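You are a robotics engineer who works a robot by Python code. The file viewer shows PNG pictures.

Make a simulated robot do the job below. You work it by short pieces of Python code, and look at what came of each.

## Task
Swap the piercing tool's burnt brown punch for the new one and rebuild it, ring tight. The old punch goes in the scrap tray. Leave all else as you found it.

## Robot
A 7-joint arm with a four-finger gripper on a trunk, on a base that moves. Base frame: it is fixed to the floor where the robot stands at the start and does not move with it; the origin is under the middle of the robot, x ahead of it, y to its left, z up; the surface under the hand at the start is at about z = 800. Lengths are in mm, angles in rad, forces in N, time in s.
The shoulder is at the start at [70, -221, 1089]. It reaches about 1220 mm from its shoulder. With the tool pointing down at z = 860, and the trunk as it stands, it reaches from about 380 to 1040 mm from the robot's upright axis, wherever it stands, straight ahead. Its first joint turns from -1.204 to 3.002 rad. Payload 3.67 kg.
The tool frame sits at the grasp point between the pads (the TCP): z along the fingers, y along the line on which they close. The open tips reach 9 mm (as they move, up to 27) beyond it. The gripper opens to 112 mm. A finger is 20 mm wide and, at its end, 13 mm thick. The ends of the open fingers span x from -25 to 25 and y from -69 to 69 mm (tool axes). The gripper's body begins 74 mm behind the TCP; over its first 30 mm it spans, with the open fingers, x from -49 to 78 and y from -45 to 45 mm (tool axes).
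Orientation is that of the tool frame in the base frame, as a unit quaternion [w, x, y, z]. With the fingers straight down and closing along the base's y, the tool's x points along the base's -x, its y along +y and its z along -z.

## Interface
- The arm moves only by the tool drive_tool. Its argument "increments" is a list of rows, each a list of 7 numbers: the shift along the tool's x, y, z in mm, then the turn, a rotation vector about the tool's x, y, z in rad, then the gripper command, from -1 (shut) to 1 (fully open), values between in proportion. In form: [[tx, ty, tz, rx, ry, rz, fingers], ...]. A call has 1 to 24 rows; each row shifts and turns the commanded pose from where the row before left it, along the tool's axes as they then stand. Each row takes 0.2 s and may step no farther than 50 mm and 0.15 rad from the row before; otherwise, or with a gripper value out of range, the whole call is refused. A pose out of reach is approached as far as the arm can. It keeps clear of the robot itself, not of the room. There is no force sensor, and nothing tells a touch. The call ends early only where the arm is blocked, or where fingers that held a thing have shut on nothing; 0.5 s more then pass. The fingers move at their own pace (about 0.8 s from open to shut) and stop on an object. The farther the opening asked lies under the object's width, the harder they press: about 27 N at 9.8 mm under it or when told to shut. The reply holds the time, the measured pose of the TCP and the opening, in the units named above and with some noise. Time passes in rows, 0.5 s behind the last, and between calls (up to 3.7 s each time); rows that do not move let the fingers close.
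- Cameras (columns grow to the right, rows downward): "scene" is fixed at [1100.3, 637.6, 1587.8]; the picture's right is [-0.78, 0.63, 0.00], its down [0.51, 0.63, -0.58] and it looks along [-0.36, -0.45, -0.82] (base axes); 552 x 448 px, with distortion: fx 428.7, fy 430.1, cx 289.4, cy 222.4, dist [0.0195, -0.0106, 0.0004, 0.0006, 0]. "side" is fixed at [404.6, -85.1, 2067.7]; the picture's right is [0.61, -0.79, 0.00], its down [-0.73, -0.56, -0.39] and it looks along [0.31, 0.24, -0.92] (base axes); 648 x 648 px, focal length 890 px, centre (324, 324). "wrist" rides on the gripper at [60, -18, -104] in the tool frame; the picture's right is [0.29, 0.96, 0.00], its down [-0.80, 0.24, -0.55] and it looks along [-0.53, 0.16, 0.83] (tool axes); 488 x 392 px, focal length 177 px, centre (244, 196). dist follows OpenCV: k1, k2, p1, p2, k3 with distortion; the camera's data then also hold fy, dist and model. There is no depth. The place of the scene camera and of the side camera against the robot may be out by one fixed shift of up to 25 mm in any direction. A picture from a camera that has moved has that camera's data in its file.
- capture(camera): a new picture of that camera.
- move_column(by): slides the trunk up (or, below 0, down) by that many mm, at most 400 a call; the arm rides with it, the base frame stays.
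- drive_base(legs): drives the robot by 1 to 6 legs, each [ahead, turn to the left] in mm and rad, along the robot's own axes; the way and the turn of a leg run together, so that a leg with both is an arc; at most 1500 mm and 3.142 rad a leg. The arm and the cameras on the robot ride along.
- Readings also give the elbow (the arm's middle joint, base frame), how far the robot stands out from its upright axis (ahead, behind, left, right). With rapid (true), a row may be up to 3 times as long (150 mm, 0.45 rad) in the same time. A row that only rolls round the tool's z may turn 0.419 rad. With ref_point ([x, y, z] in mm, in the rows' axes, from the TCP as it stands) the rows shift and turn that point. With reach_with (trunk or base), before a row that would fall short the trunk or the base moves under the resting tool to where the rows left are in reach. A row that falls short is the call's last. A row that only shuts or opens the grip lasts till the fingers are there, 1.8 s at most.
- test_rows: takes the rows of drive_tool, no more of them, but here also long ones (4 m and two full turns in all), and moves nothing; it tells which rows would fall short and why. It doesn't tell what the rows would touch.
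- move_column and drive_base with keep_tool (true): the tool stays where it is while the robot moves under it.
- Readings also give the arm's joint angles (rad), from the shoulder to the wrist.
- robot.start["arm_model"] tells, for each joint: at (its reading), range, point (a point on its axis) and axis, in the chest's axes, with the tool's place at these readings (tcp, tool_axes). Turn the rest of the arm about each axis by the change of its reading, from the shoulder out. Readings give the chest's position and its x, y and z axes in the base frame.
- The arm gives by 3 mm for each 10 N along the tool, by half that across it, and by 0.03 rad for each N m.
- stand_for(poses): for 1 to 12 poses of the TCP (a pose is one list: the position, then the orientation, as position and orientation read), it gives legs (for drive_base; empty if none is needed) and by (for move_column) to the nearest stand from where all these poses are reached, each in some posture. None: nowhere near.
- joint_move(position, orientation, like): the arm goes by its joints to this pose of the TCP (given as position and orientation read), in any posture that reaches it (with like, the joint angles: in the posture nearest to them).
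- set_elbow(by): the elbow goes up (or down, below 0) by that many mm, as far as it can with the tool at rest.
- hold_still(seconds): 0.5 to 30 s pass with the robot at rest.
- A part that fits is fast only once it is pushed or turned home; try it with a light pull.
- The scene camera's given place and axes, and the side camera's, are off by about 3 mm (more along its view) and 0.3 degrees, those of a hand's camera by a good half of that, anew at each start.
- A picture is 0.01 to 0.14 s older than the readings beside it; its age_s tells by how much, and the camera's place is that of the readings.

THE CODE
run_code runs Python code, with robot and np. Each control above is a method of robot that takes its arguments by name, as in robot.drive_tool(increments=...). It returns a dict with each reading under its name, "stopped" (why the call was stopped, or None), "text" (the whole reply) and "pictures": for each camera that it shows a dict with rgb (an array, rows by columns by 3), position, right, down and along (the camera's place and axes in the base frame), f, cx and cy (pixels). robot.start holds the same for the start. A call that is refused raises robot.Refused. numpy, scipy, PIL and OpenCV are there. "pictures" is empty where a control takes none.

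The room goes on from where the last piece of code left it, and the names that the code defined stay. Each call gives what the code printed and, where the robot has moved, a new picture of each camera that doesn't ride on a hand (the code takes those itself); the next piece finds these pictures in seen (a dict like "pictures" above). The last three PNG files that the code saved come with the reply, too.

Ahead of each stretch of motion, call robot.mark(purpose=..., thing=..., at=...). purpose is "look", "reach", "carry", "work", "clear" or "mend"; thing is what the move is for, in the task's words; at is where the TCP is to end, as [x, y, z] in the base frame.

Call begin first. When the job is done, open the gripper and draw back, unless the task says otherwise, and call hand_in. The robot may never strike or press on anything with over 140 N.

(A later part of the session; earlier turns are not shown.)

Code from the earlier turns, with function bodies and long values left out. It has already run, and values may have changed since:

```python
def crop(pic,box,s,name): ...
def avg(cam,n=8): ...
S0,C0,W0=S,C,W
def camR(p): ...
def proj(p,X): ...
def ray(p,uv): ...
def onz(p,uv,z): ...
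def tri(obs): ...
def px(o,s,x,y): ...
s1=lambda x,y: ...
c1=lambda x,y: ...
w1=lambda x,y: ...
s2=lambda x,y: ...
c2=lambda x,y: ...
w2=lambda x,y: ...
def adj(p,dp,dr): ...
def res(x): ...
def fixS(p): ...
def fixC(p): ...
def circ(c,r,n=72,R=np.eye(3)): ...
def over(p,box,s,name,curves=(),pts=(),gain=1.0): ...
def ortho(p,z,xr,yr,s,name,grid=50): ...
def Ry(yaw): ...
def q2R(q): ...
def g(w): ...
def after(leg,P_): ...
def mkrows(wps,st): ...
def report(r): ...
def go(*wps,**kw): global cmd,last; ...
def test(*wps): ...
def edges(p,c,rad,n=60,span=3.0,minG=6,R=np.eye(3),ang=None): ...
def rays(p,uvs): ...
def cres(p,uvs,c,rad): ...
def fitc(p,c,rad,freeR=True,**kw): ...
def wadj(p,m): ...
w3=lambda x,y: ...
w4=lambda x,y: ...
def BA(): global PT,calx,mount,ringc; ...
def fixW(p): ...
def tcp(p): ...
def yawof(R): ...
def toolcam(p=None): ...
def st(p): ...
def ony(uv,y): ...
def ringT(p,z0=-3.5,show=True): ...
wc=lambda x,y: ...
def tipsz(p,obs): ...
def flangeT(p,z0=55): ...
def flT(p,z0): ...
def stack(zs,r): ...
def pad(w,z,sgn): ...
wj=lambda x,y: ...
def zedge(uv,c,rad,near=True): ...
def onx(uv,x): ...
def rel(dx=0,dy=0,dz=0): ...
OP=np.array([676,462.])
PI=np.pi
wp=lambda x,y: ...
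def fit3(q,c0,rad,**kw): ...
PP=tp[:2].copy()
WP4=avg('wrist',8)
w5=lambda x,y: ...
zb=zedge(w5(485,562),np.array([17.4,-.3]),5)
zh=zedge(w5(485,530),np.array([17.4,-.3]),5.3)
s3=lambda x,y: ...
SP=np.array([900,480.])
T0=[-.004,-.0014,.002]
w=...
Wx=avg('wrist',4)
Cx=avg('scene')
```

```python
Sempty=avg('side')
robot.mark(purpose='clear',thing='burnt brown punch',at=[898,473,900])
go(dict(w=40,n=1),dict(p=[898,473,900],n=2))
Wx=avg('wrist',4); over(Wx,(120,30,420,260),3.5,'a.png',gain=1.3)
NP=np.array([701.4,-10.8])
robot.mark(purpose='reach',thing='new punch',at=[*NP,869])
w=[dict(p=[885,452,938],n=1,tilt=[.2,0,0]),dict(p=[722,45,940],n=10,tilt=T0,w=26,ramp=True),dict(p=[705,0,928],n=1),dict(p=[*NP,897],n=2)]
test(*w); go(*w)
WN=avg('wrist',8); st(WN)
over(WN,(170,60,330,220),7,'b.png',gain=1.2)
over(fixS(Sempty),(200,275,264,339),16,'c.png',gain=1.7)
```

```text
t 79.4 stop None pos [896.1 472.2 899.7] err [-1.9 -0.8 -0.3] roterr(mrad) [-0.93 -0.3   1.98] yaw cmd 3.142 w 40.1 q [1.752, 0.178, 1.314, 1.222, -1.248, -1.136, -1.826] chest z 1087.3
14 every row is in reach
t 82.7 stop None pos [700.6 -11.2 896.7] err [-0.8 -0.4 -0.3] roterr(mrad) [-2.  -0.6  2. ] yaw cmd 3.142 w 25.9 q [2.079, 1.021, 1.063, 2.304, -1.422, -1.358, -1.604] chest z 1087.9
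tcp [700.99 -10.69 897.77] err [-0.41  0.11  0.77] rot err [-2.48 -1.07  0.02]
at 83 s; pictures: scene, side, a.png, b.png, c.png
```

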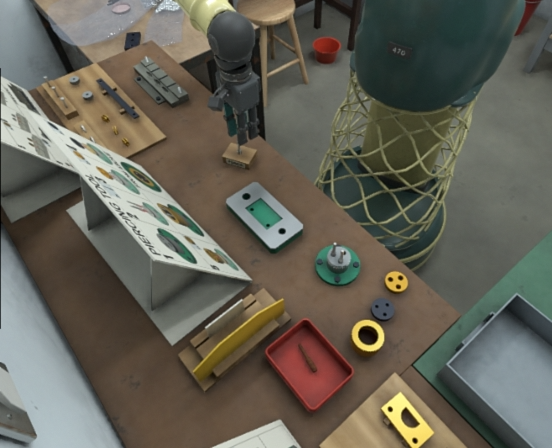

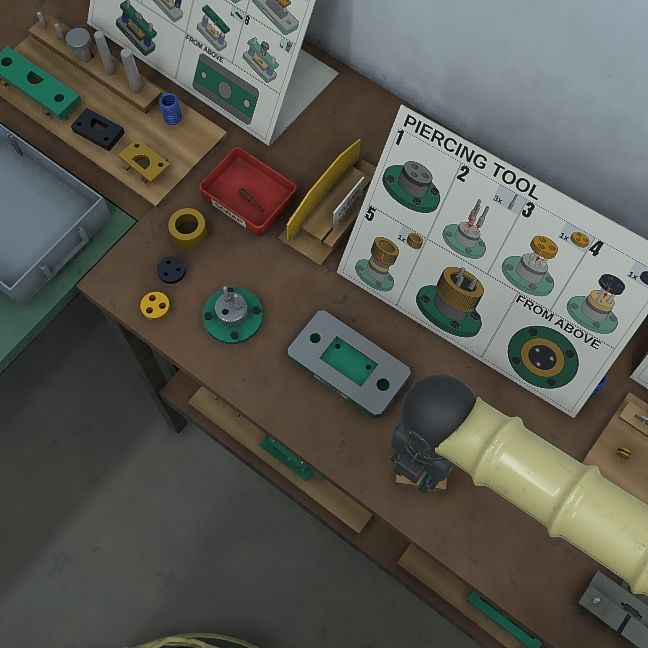

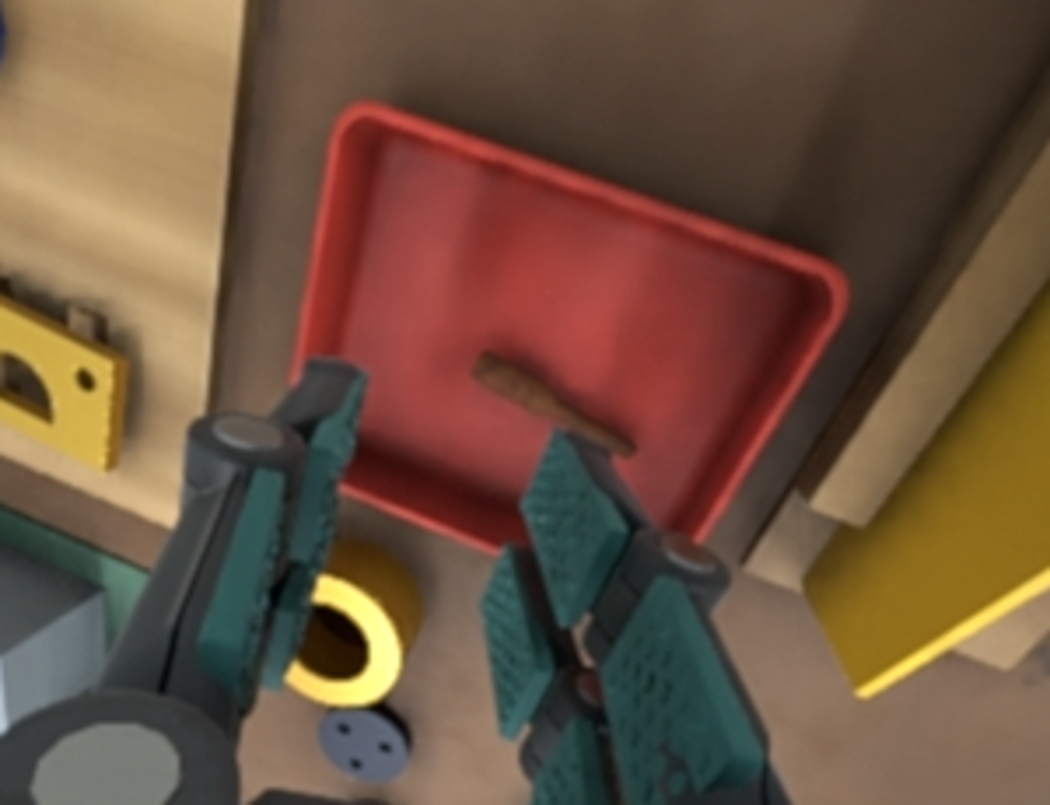

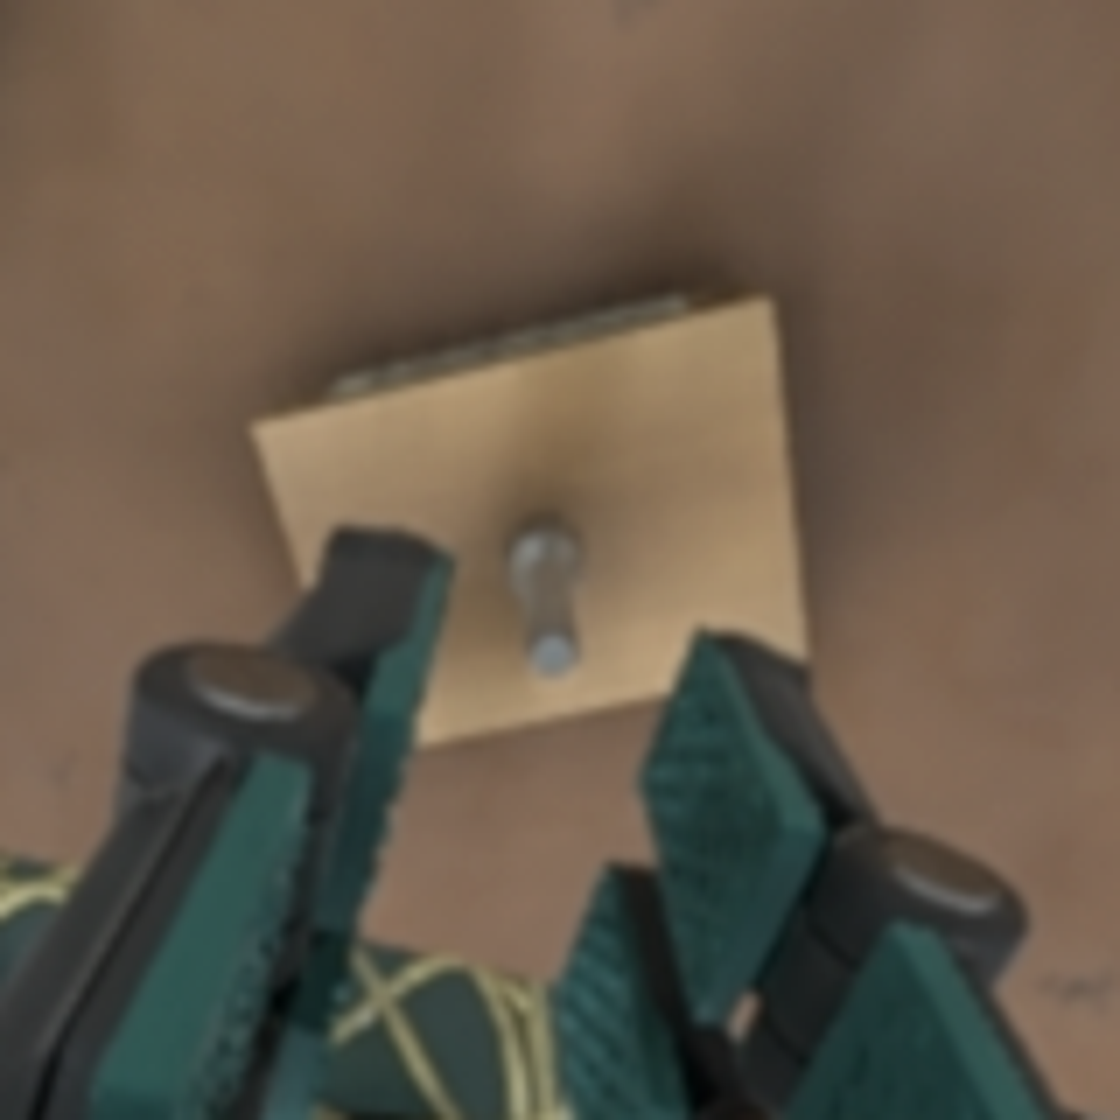

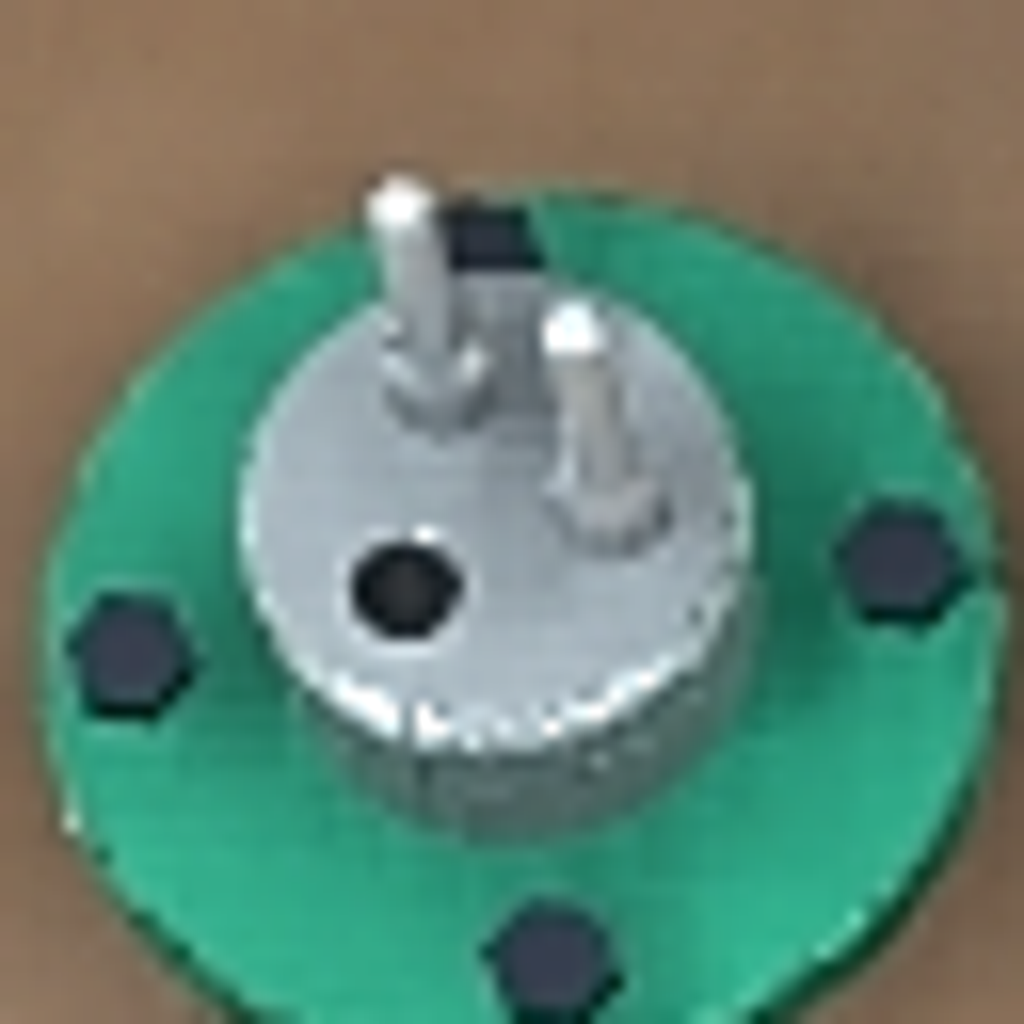

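```python
q=toolcam(WN)
tip=onz(q,wp(552,653),31.3); sh=onz(q,wp(544,566),66); print(tip,sh)
for k,uv in [('b1',(250,426)),('b2',(772,295))]:
    X=onz(fixW(WN),wp(*uv),824.3); print(k,X,PT[k])
tp=rel(tip[0]-17.5,tip[1]+.1,0); NP=tp[:2].copy()
go(dict(p=[*NP,888],n=1,tilt=[0,0,0]),dict(p=[*NP,868.5],n=2,w=20))
WN1=avg('wrist',8); st(WN1)
over(WN1,(200,100,310,210),10,'a.png',gain=1.3)
```

```text
[15.69  0.12 31.3 ] [15.23 -0.02 66.  ]
b1 [720.73  31.44 824.3 ] [721.03  30.89 823.48]
b2 [755.47 -29.32 824.3 ] [756.04 -29.98 824.03]
t 84.4 stop None pos [700.1 -11.1 867.9] err [ 0.51 -0.08 -0.6 ] roterr(mrad) [-6. -2.  4.] yaw cmd 3.142 w 20.0 q [2.028, 1.016, 1.049, 2.309, -1.48, -1.328, -1.587] chest z 1088.2
tcp [700.42 -10.08 867.87] err [ 0.84  0.93 -0.63] rot err [-5.38 -0.51  3.77]
at 84 s; pictures: scene, side, a.png
```

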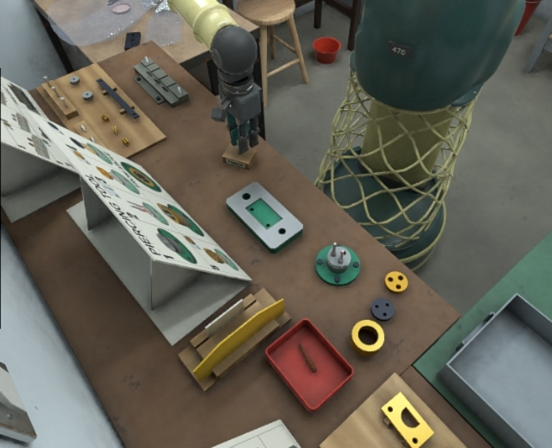

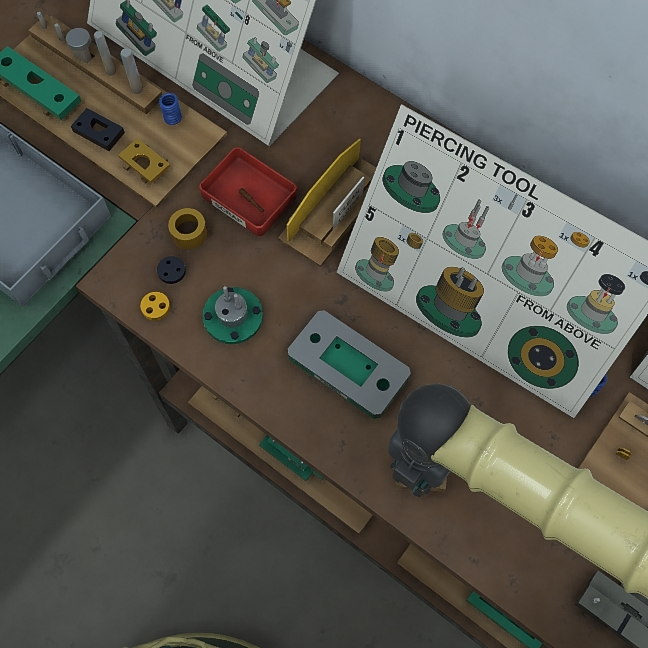

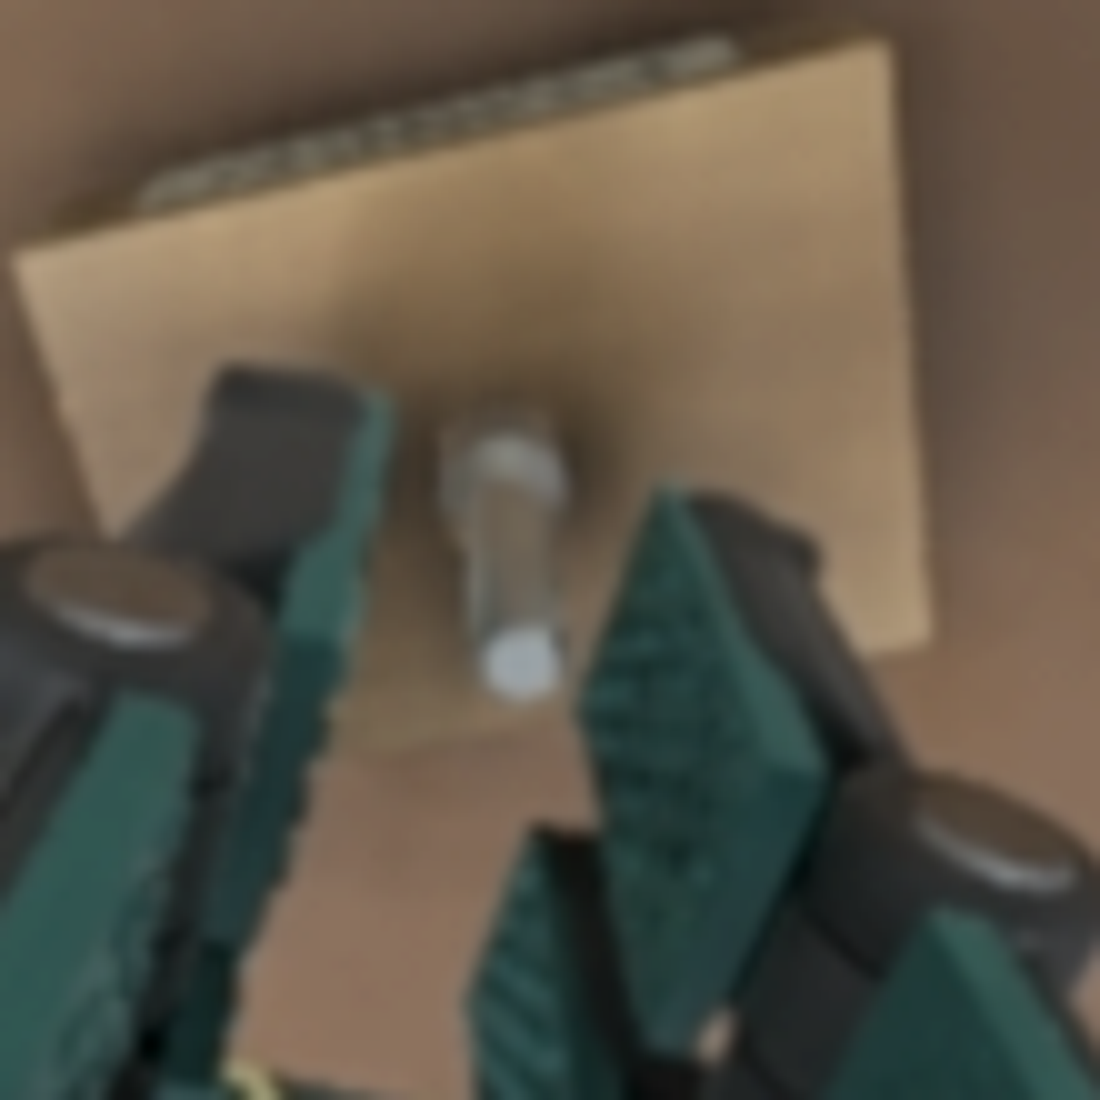

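```python
w6=lambda x,y:px((200,100),10,x,y)
q=toolcam(WN1); print(onz(q,w6(520,663),2),onz(q,w6(504,483),37))
go(dict(w=0,n=1))
WN2=avg('wrist',8); st(WN2)
robot.mark(purpose='carry',thing='new punch',at=[*PP,883])
go(dict(p=[*NP,875],n=2),dict(p=[*NP,893],n=2))
WN3=avg('wrist',8); st(WN3)
over(WN2,(200,100,310,210),10,'a.png',gain=1.3)
over(WN3,(200,100,310,210),10,'b.png',gain=1.3)
Cx=avg('scene');over(fixC(Cx),(212,118,268,174),18,'c.png',pts=[PT[k] for k in ('b1','b2','b3','b4')],gain=1.3)
```

```text
[17.98  0.79  2.  ] [18.09  0.8  37.  ]
t 84.9 stop None pos [699.1 -12.1 867.9] err [-0.49 -1.08 -0.6 ] roterr(mrad) [-6. -2.  4.] yaw cmd 3.142 w 5.8 q [2.028, 1.018, 1.049, 2.309, -1.478, -1.328, -1.588] chest z 1088.2
tcp [699.57 -10.78 868.03] err [-0.02  0.23 -0.47] rot err [-4.33 -0.92  3.89]
t 86.2 stop None pos [698.4 -11.4 892.1] err [-1.19 -0.38 -0.9 ] roterr(mrad) [-6. -2.  4.] yaw cmd 3.142 w 5.8 q [2.07, 1.019, 1.063, 2.311, -1.431, -1.354, -1.597] chest z 1088.2
tcp [698.25 -10.4  893.26] err [-1.34  0.61  0.26] rot err [-3.66 -0.1   2.03]
at 86 s; pictures: scene, side, a.png, b.png, c.png
```

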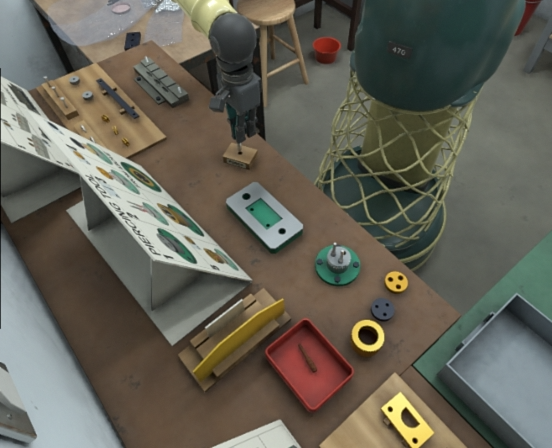

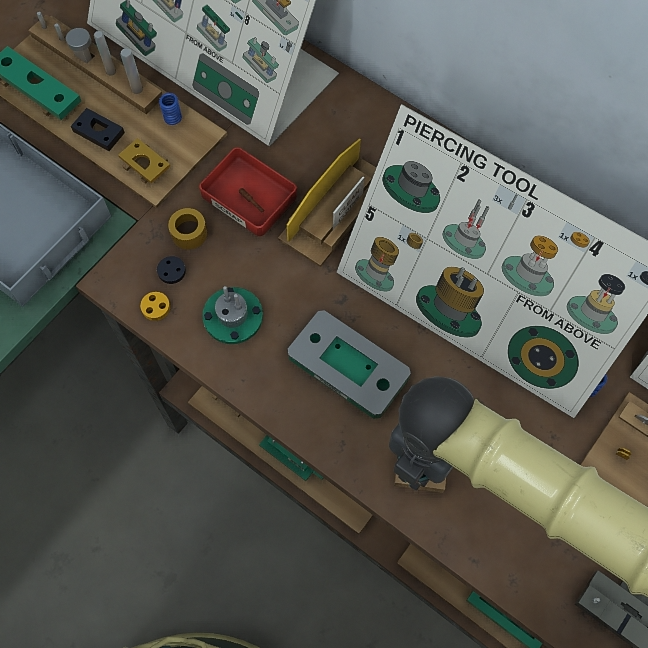

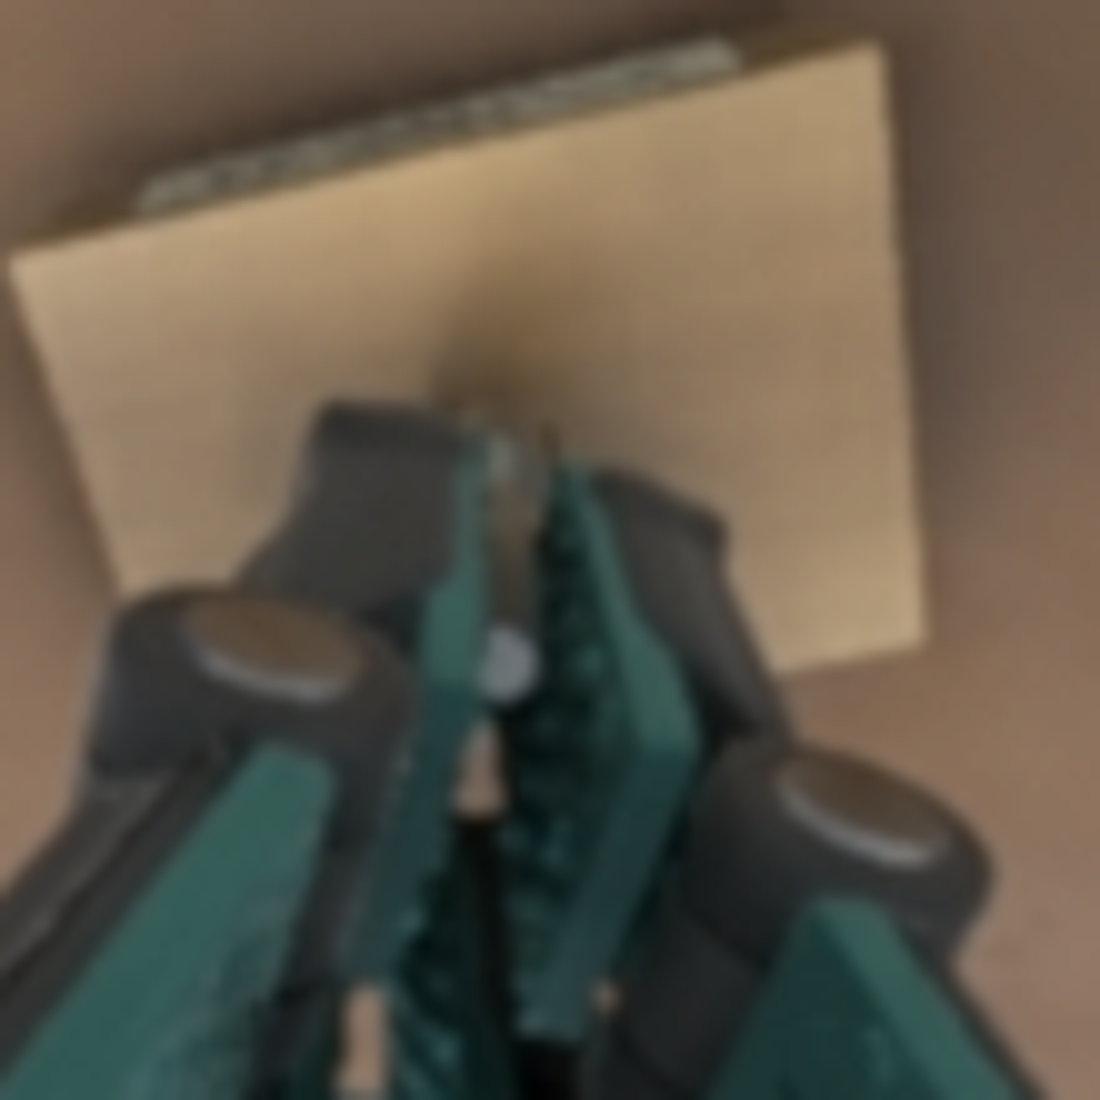

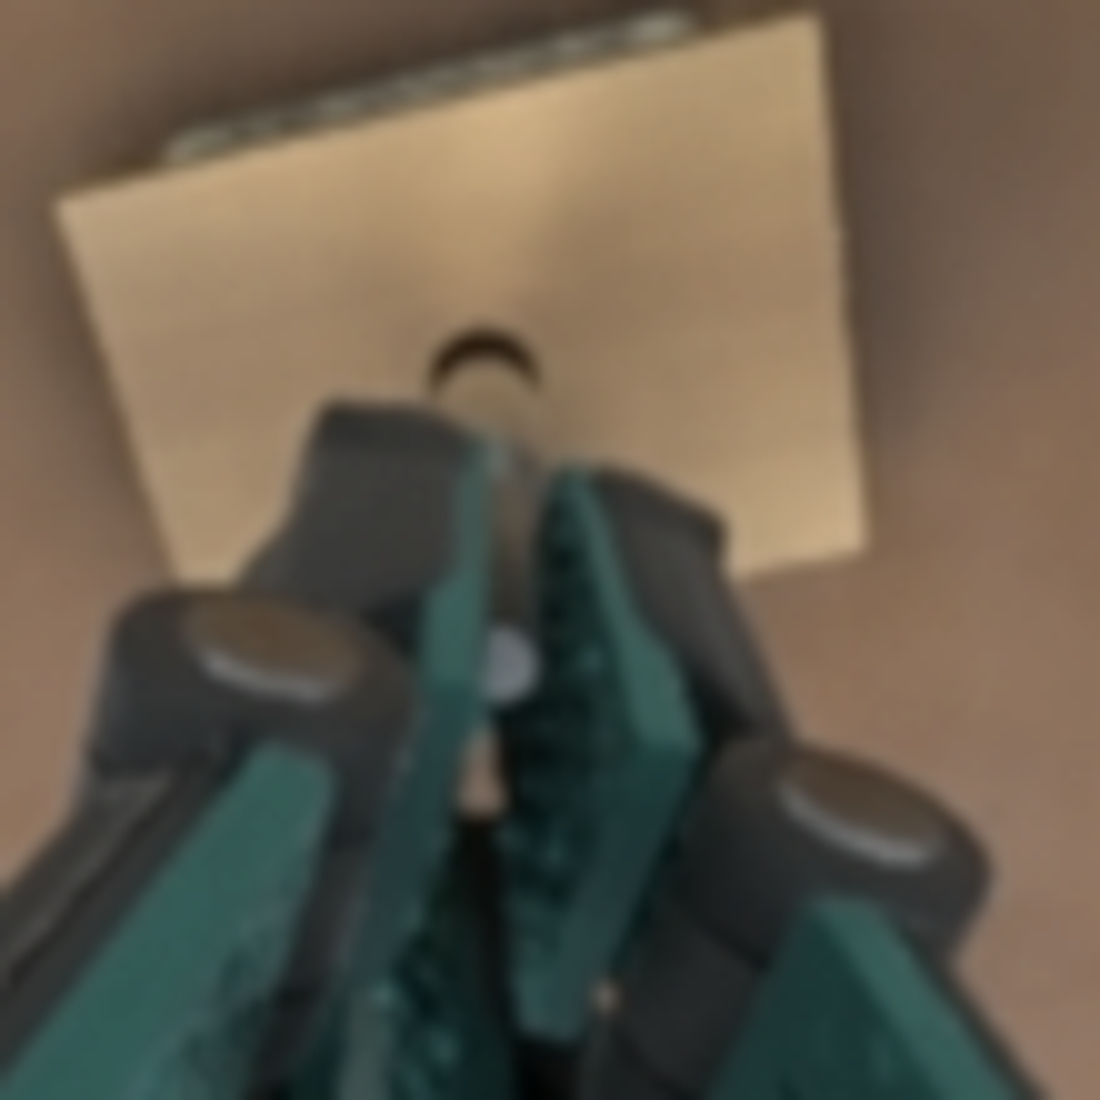

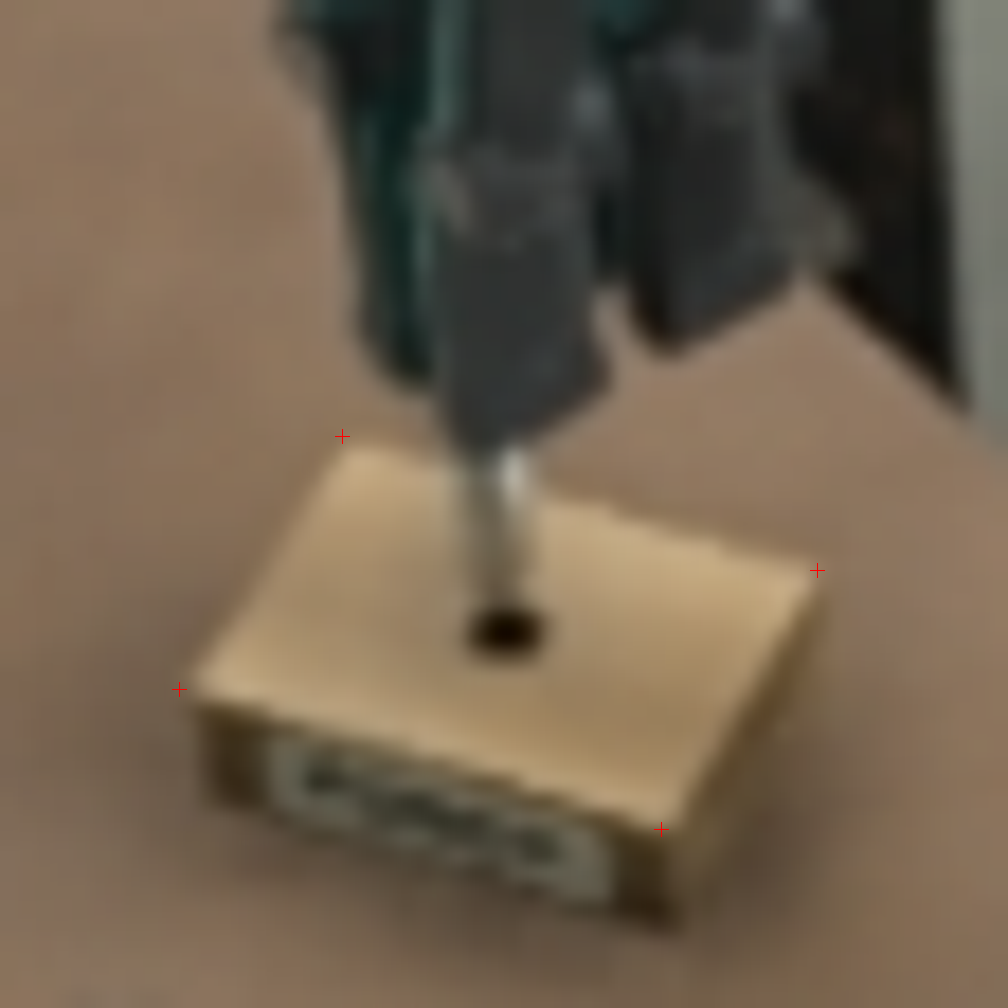

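```python
P2=PP+[-.6,0]
w=[dict(p=[NP[0],NP[1]+8,918],n=1),dict(p=[702,40,932],n=1),dict(p=[708,325,932],n=7,tilt=T0),dict(p=[P2[0],P2[1]-4,924],n=1),dict(p=[*P2,914],n=1),dict(p=[*P2,903],n=2)]
test(*w); go(*w)
WN4=avg('wrist',12); st(WN4)
over(WN4,(200,80,310,190),10,'a.png',gain=1.6)
over(WN4,(232,122,268,158),28,'b.png',gain=1.8)
over(WP4,(232,122,268,158),28,'c.png',gain=1.8)
```

```text
13 every row is in reach
t 89.2 stop None pos [707.7 358.1 903.3] err [-1.2  -0.95  0.3 ] roterr(mrad) [ 4.  -0.6  0. ] yaw cmd 3.142 w 5.8 q [1.927, 0.269, 1.223, 1.758, -1.269, -1.278, -1.421] chest z 1087.9
tcp [707.73 357.27 903.89] err [-1.17 -1.78  0.89] rot err [ 3.79 -0.5  -0.15]
at 89 s; pictures: scene, side, a.png, b.png, c.png
```

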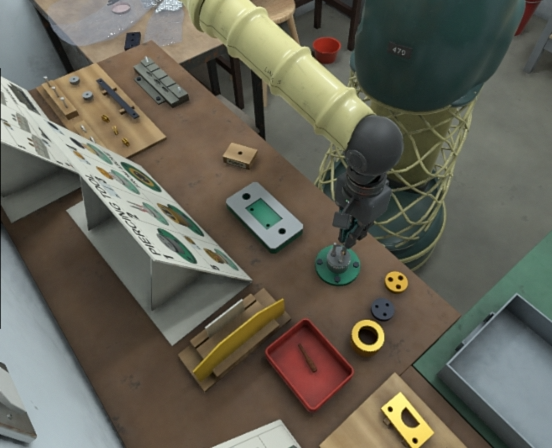

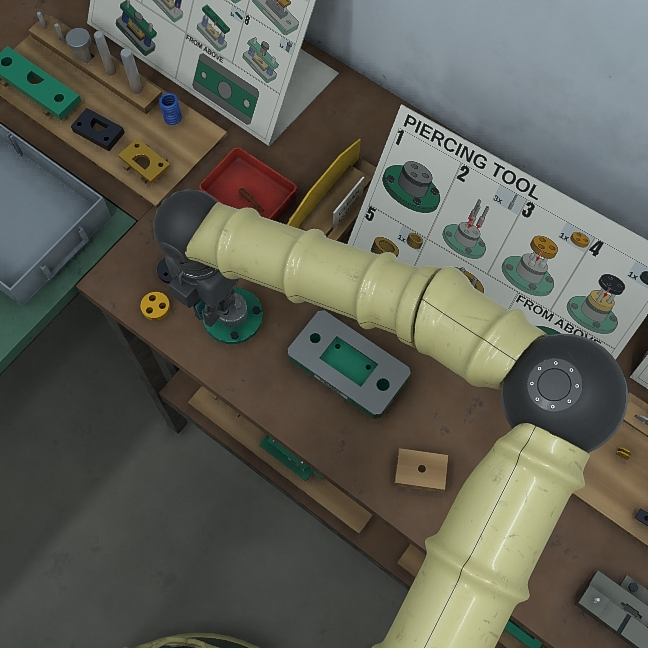

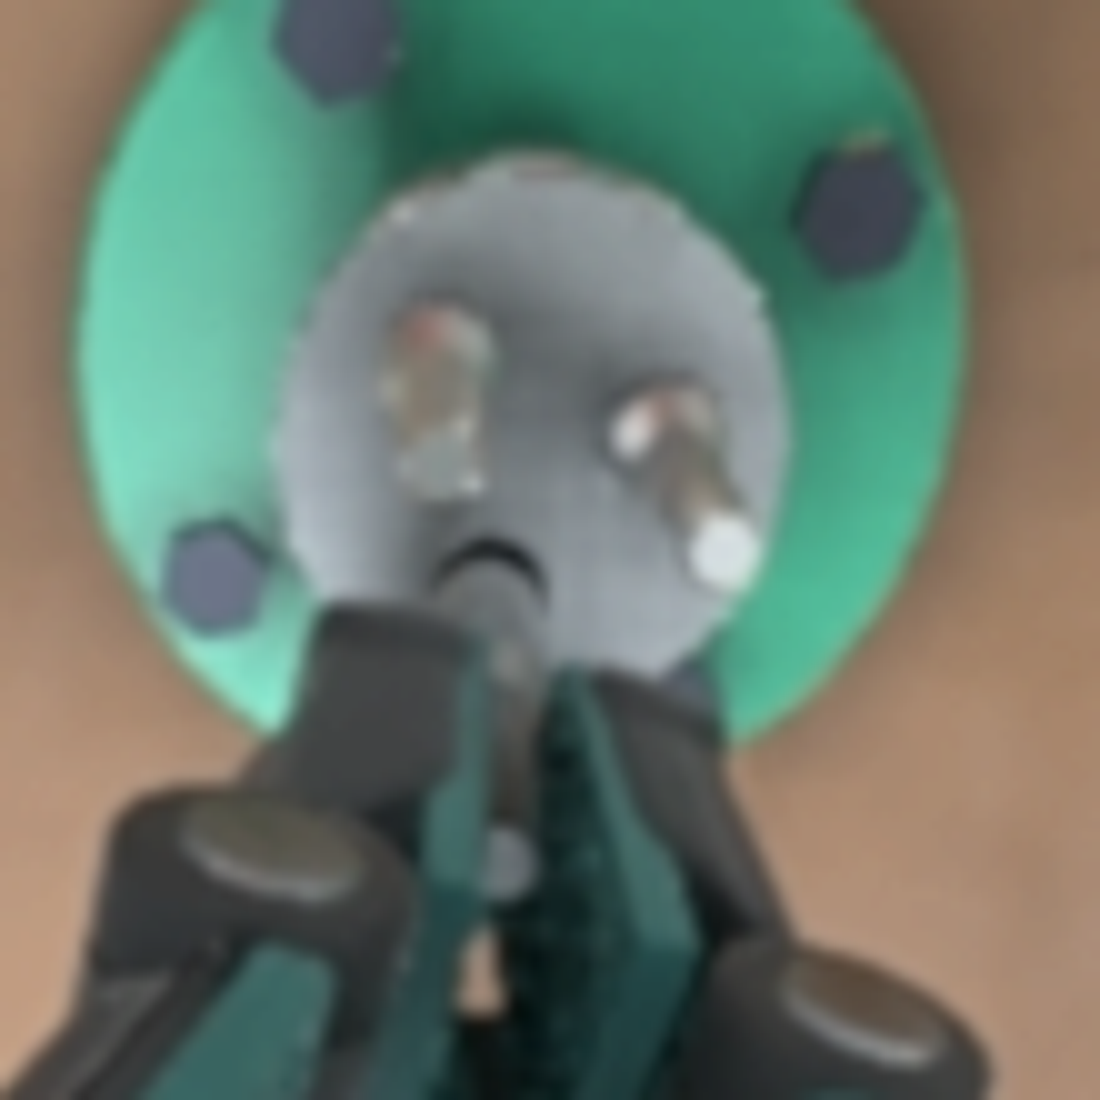

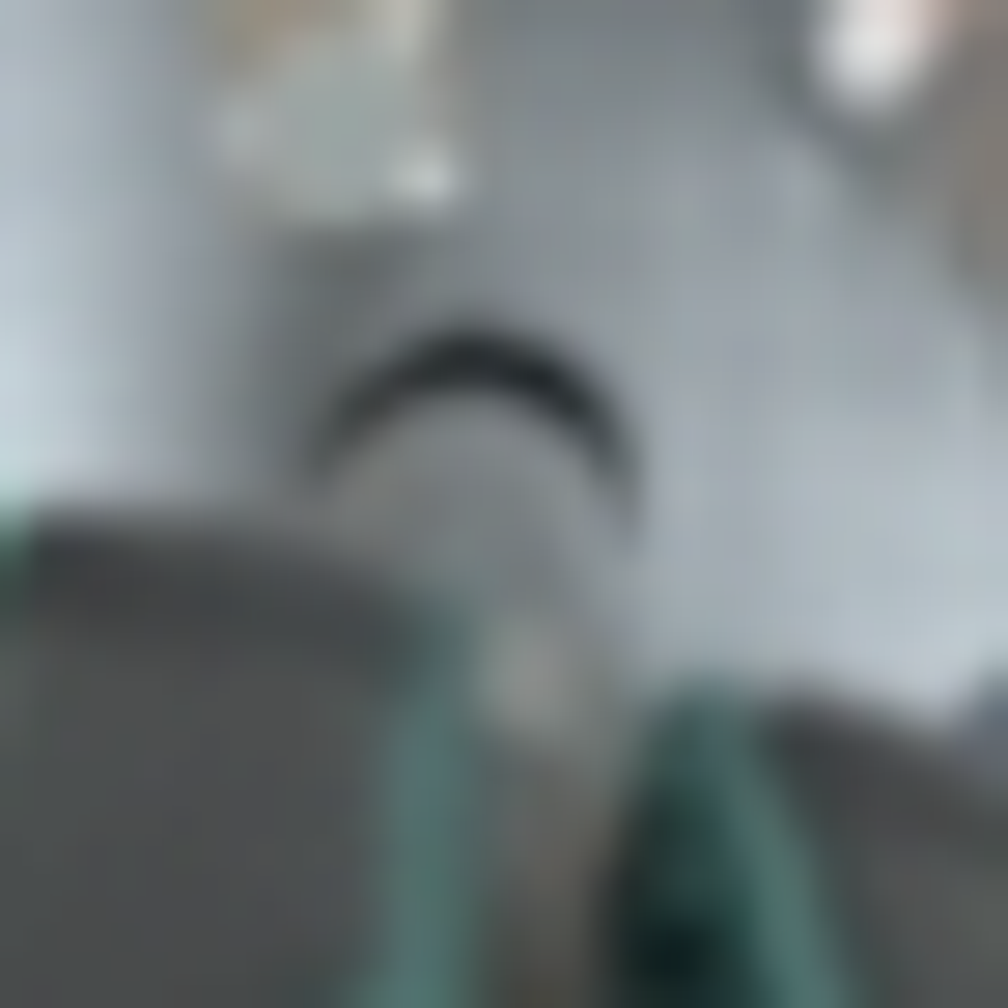

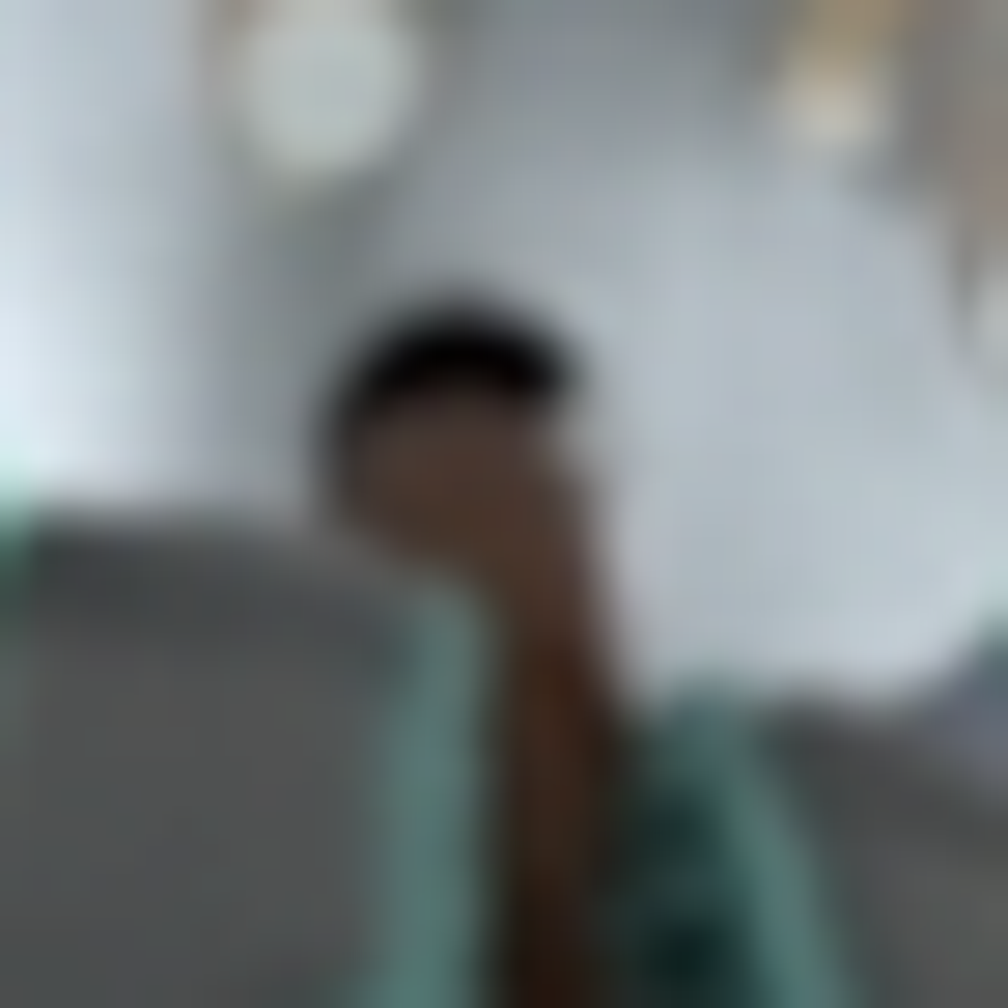

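```python
robot.mark(purpose='carry',thing='new punch',at=[*P2,882])
def fl3(p,z0,c=(30,0)): return fit3(toolcam(p),[*c,z0],46,span=4,n=90)[0]
print(fl3(WP4,99),fl3(WN4,94))
go(dict(p=[*P2,893],n=3))
WN5=avg('wrist',8); st(WN5); print(fl3(WN5,84))
over(WN5,(200,80,310,190),10,'a.png',gain=1.6)
```

```text
[29.08  0.33 99.73] [29.52  0.8  94.67]
t 90.2 stop None pos [708.3 358.5 893. ] err [-0.6  -0.55  0.  ] roterr(mrad) [ 0.   -2.6   0.01] yaw cmd 3.142 w 5.8 q [1.92, 0.264, 1.211, 1.758, -1.278, -1.265, -1.415] chest z 1087.9
tcp [709.21 357.84 892.89] err [ 0.31 -1.21 -0.11] rot err [ 0.99 -1.4  -1.15]
[29.01  0.26 85.1 ]
at 90 s; pictures: scene, side, a.png
```

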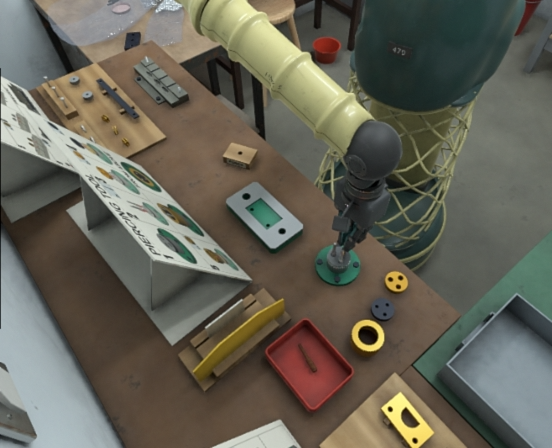

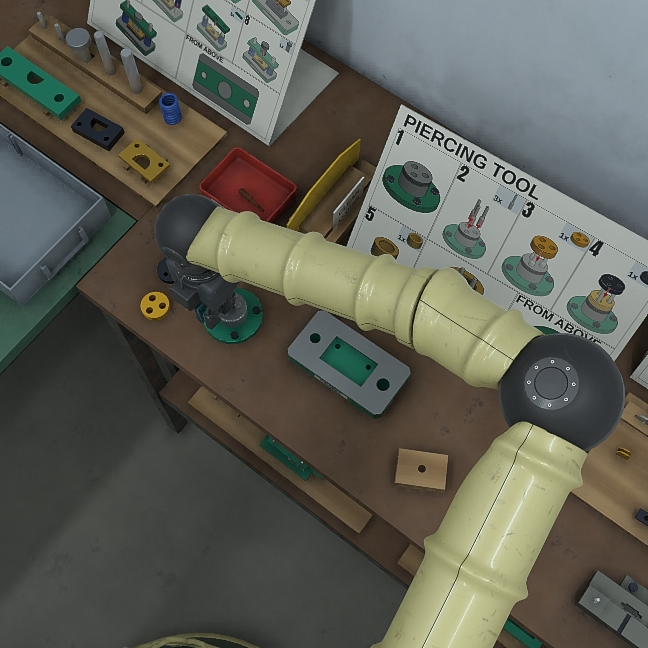

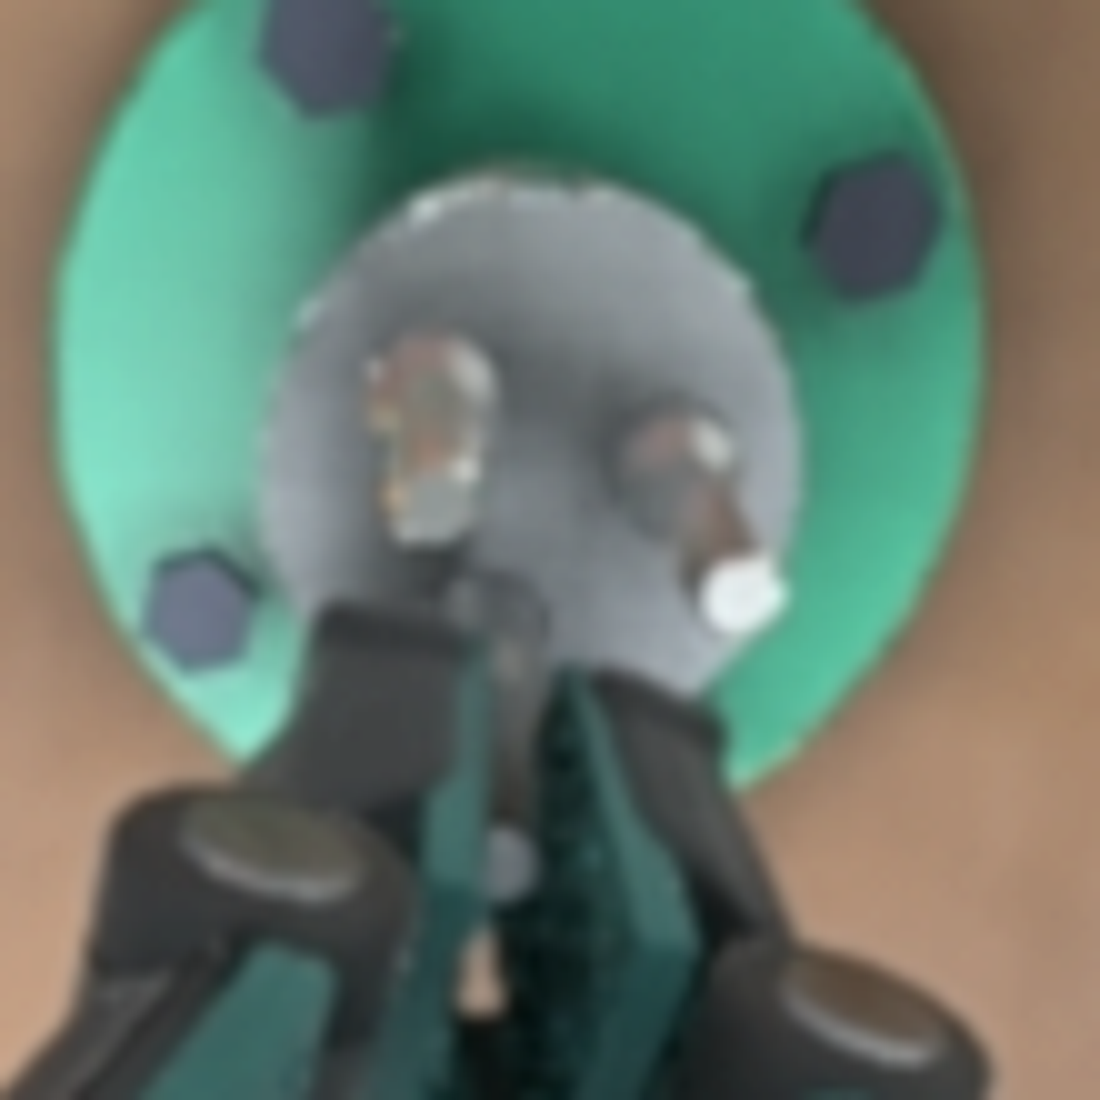

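```python
robot.mark(purpose='work',thing='new punch',at=[*P2,882])
go(dict(p=[*P2,878.5],n=3))
WN6=avg('wrist',8); st(WN6); print(fl3(WN6,73))
over(WN6,(200,80,310,190),10,'a.png',gain=1.6)
```

```text
t 90.9 stop None pos [708.7 358.1 883. ] err [-0.2  -0.95  4.5 ] roterr(mrad) [ 4.01 -6.6   0.02] yaw cmd 3.142 w 5.8 q [1.908, 0.262, 1.208, 1.759, -1.295, -1.258, -1.41] chest z 1086.3
tcp [708.05 358.94 883.74] err [-0.85 -0.11  5.24] rot err [ 3.63 -4.76 -1.6 ]
[28.96  0.56 75.15]
at 91 s; pictures: scene, side, a.png
```

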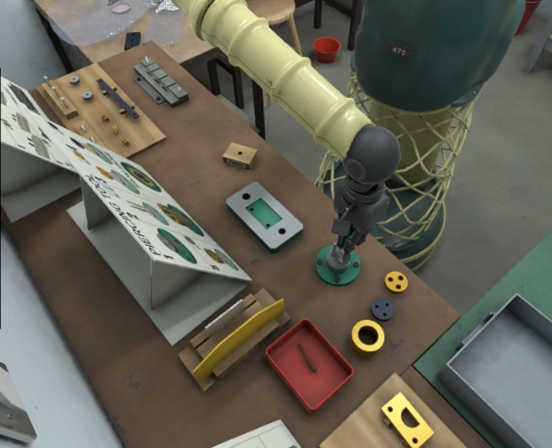

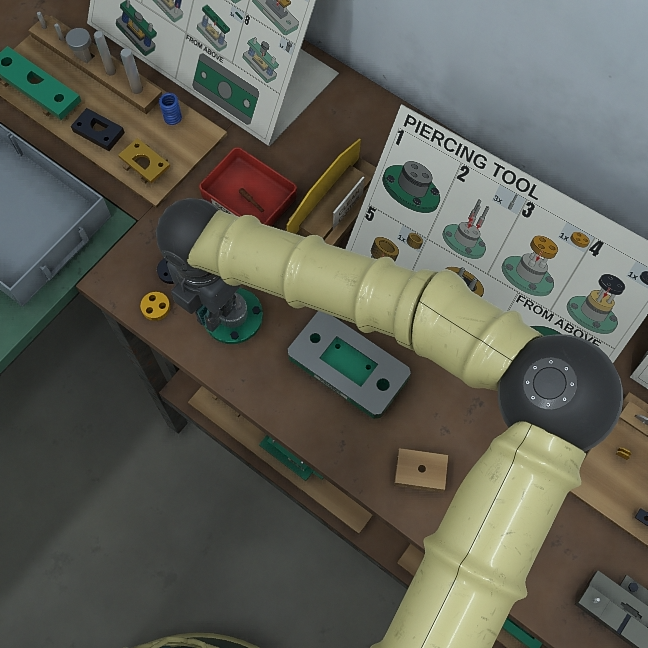

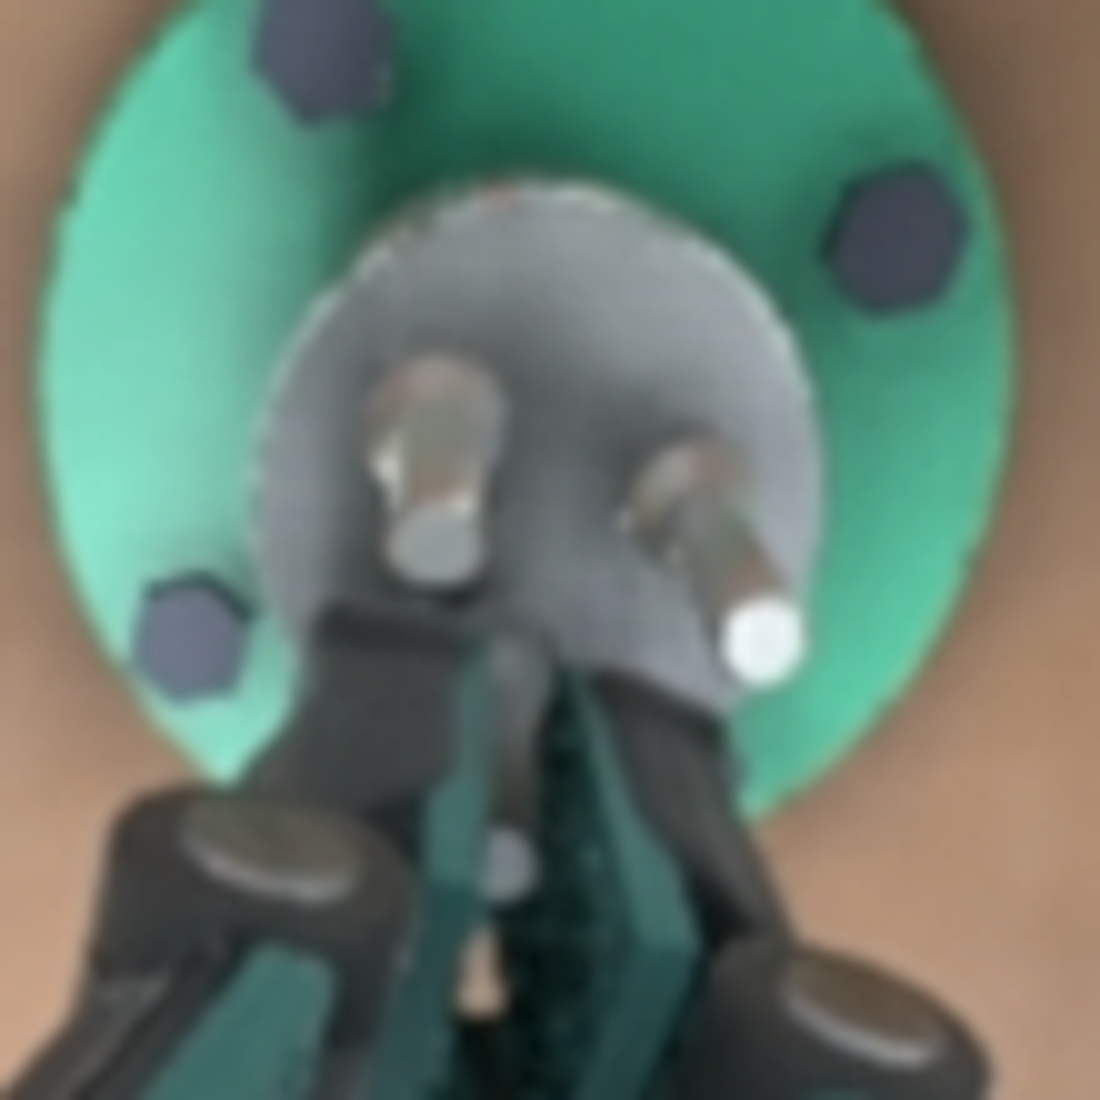

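```python
robot.mark(purpose='clear',thing='new punch',at=[*P2,918])
go(dict(p=[*P2,882.5],n=1),dict(w=22,n=1))
WN7=avg('wrist',8); st(WN7); print(fl3(WN7,73))
over(WN7,(200,80,310,190),10,'a.png',gain=1.4)
Y2=.35+PI
robot.mark(purpose='reach',thing='orange disc',at=[*OP,830])
w=[dict(p=[*P2,912],n=2),dict(p=[702,374,920],n=1,yaw=PI+.07,w=30),dict(p=[680,448,895],n=3,yaw=Y2,w=56,ramp=True),dict(p=[*OP,868],n=1),dict(p=[*OP,846],n=1)]
test(*w); go(*w)
WO5=avg('wrist',8); st(WO5)
over(WO5,(180,100,320,230),8,'b.png',gain=1.3)
Cx=avg('scene');Sx=avg('side')
over(fixC(Cx),(315,230,365,280),20,'c.png',pts=[PT['pA'],PT['pB'],[725.07,358.2,880.1]],gain=1.3)
```

```text
t 91.7 stop None pos [707.3 357.9 882.4] err [-1.6  -1.15 -0.1 ] roterr(mrad) [-6.   -2.61  0.  ] yaw cmd 3.142 w 21.9 q [1.908, 0.258, 1.206, 1.756, -1.288, -1.262, -1.412] chest z 1085.9
tcp [707.18 359.11 882.3 ] err [-1.72  0.06 -0.2 ] rot err [-3.49 -0.95 -0.13]
[29.78  0.55 73.48]
8 every row is in reach
t 93.7 stop None pos [675.5 460.7 846.2] err [-0.5 -1.3  0.2] roterr(mrad) [-1.56 -1.62 -4.28] yaw cmd 3.492 w 56.2 q [1.822, 0.061, 1.236, 1.576, -1.311, -1.269, -1.721] chest z 1087.7
tcp [675.32 461.72 846.05] err [-0.68 -0.28  0.05] rot err [-2.42 -0.43 -1.6 ]
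at 94 s; pictures: scene, side, a.png, b.png, c.png
```

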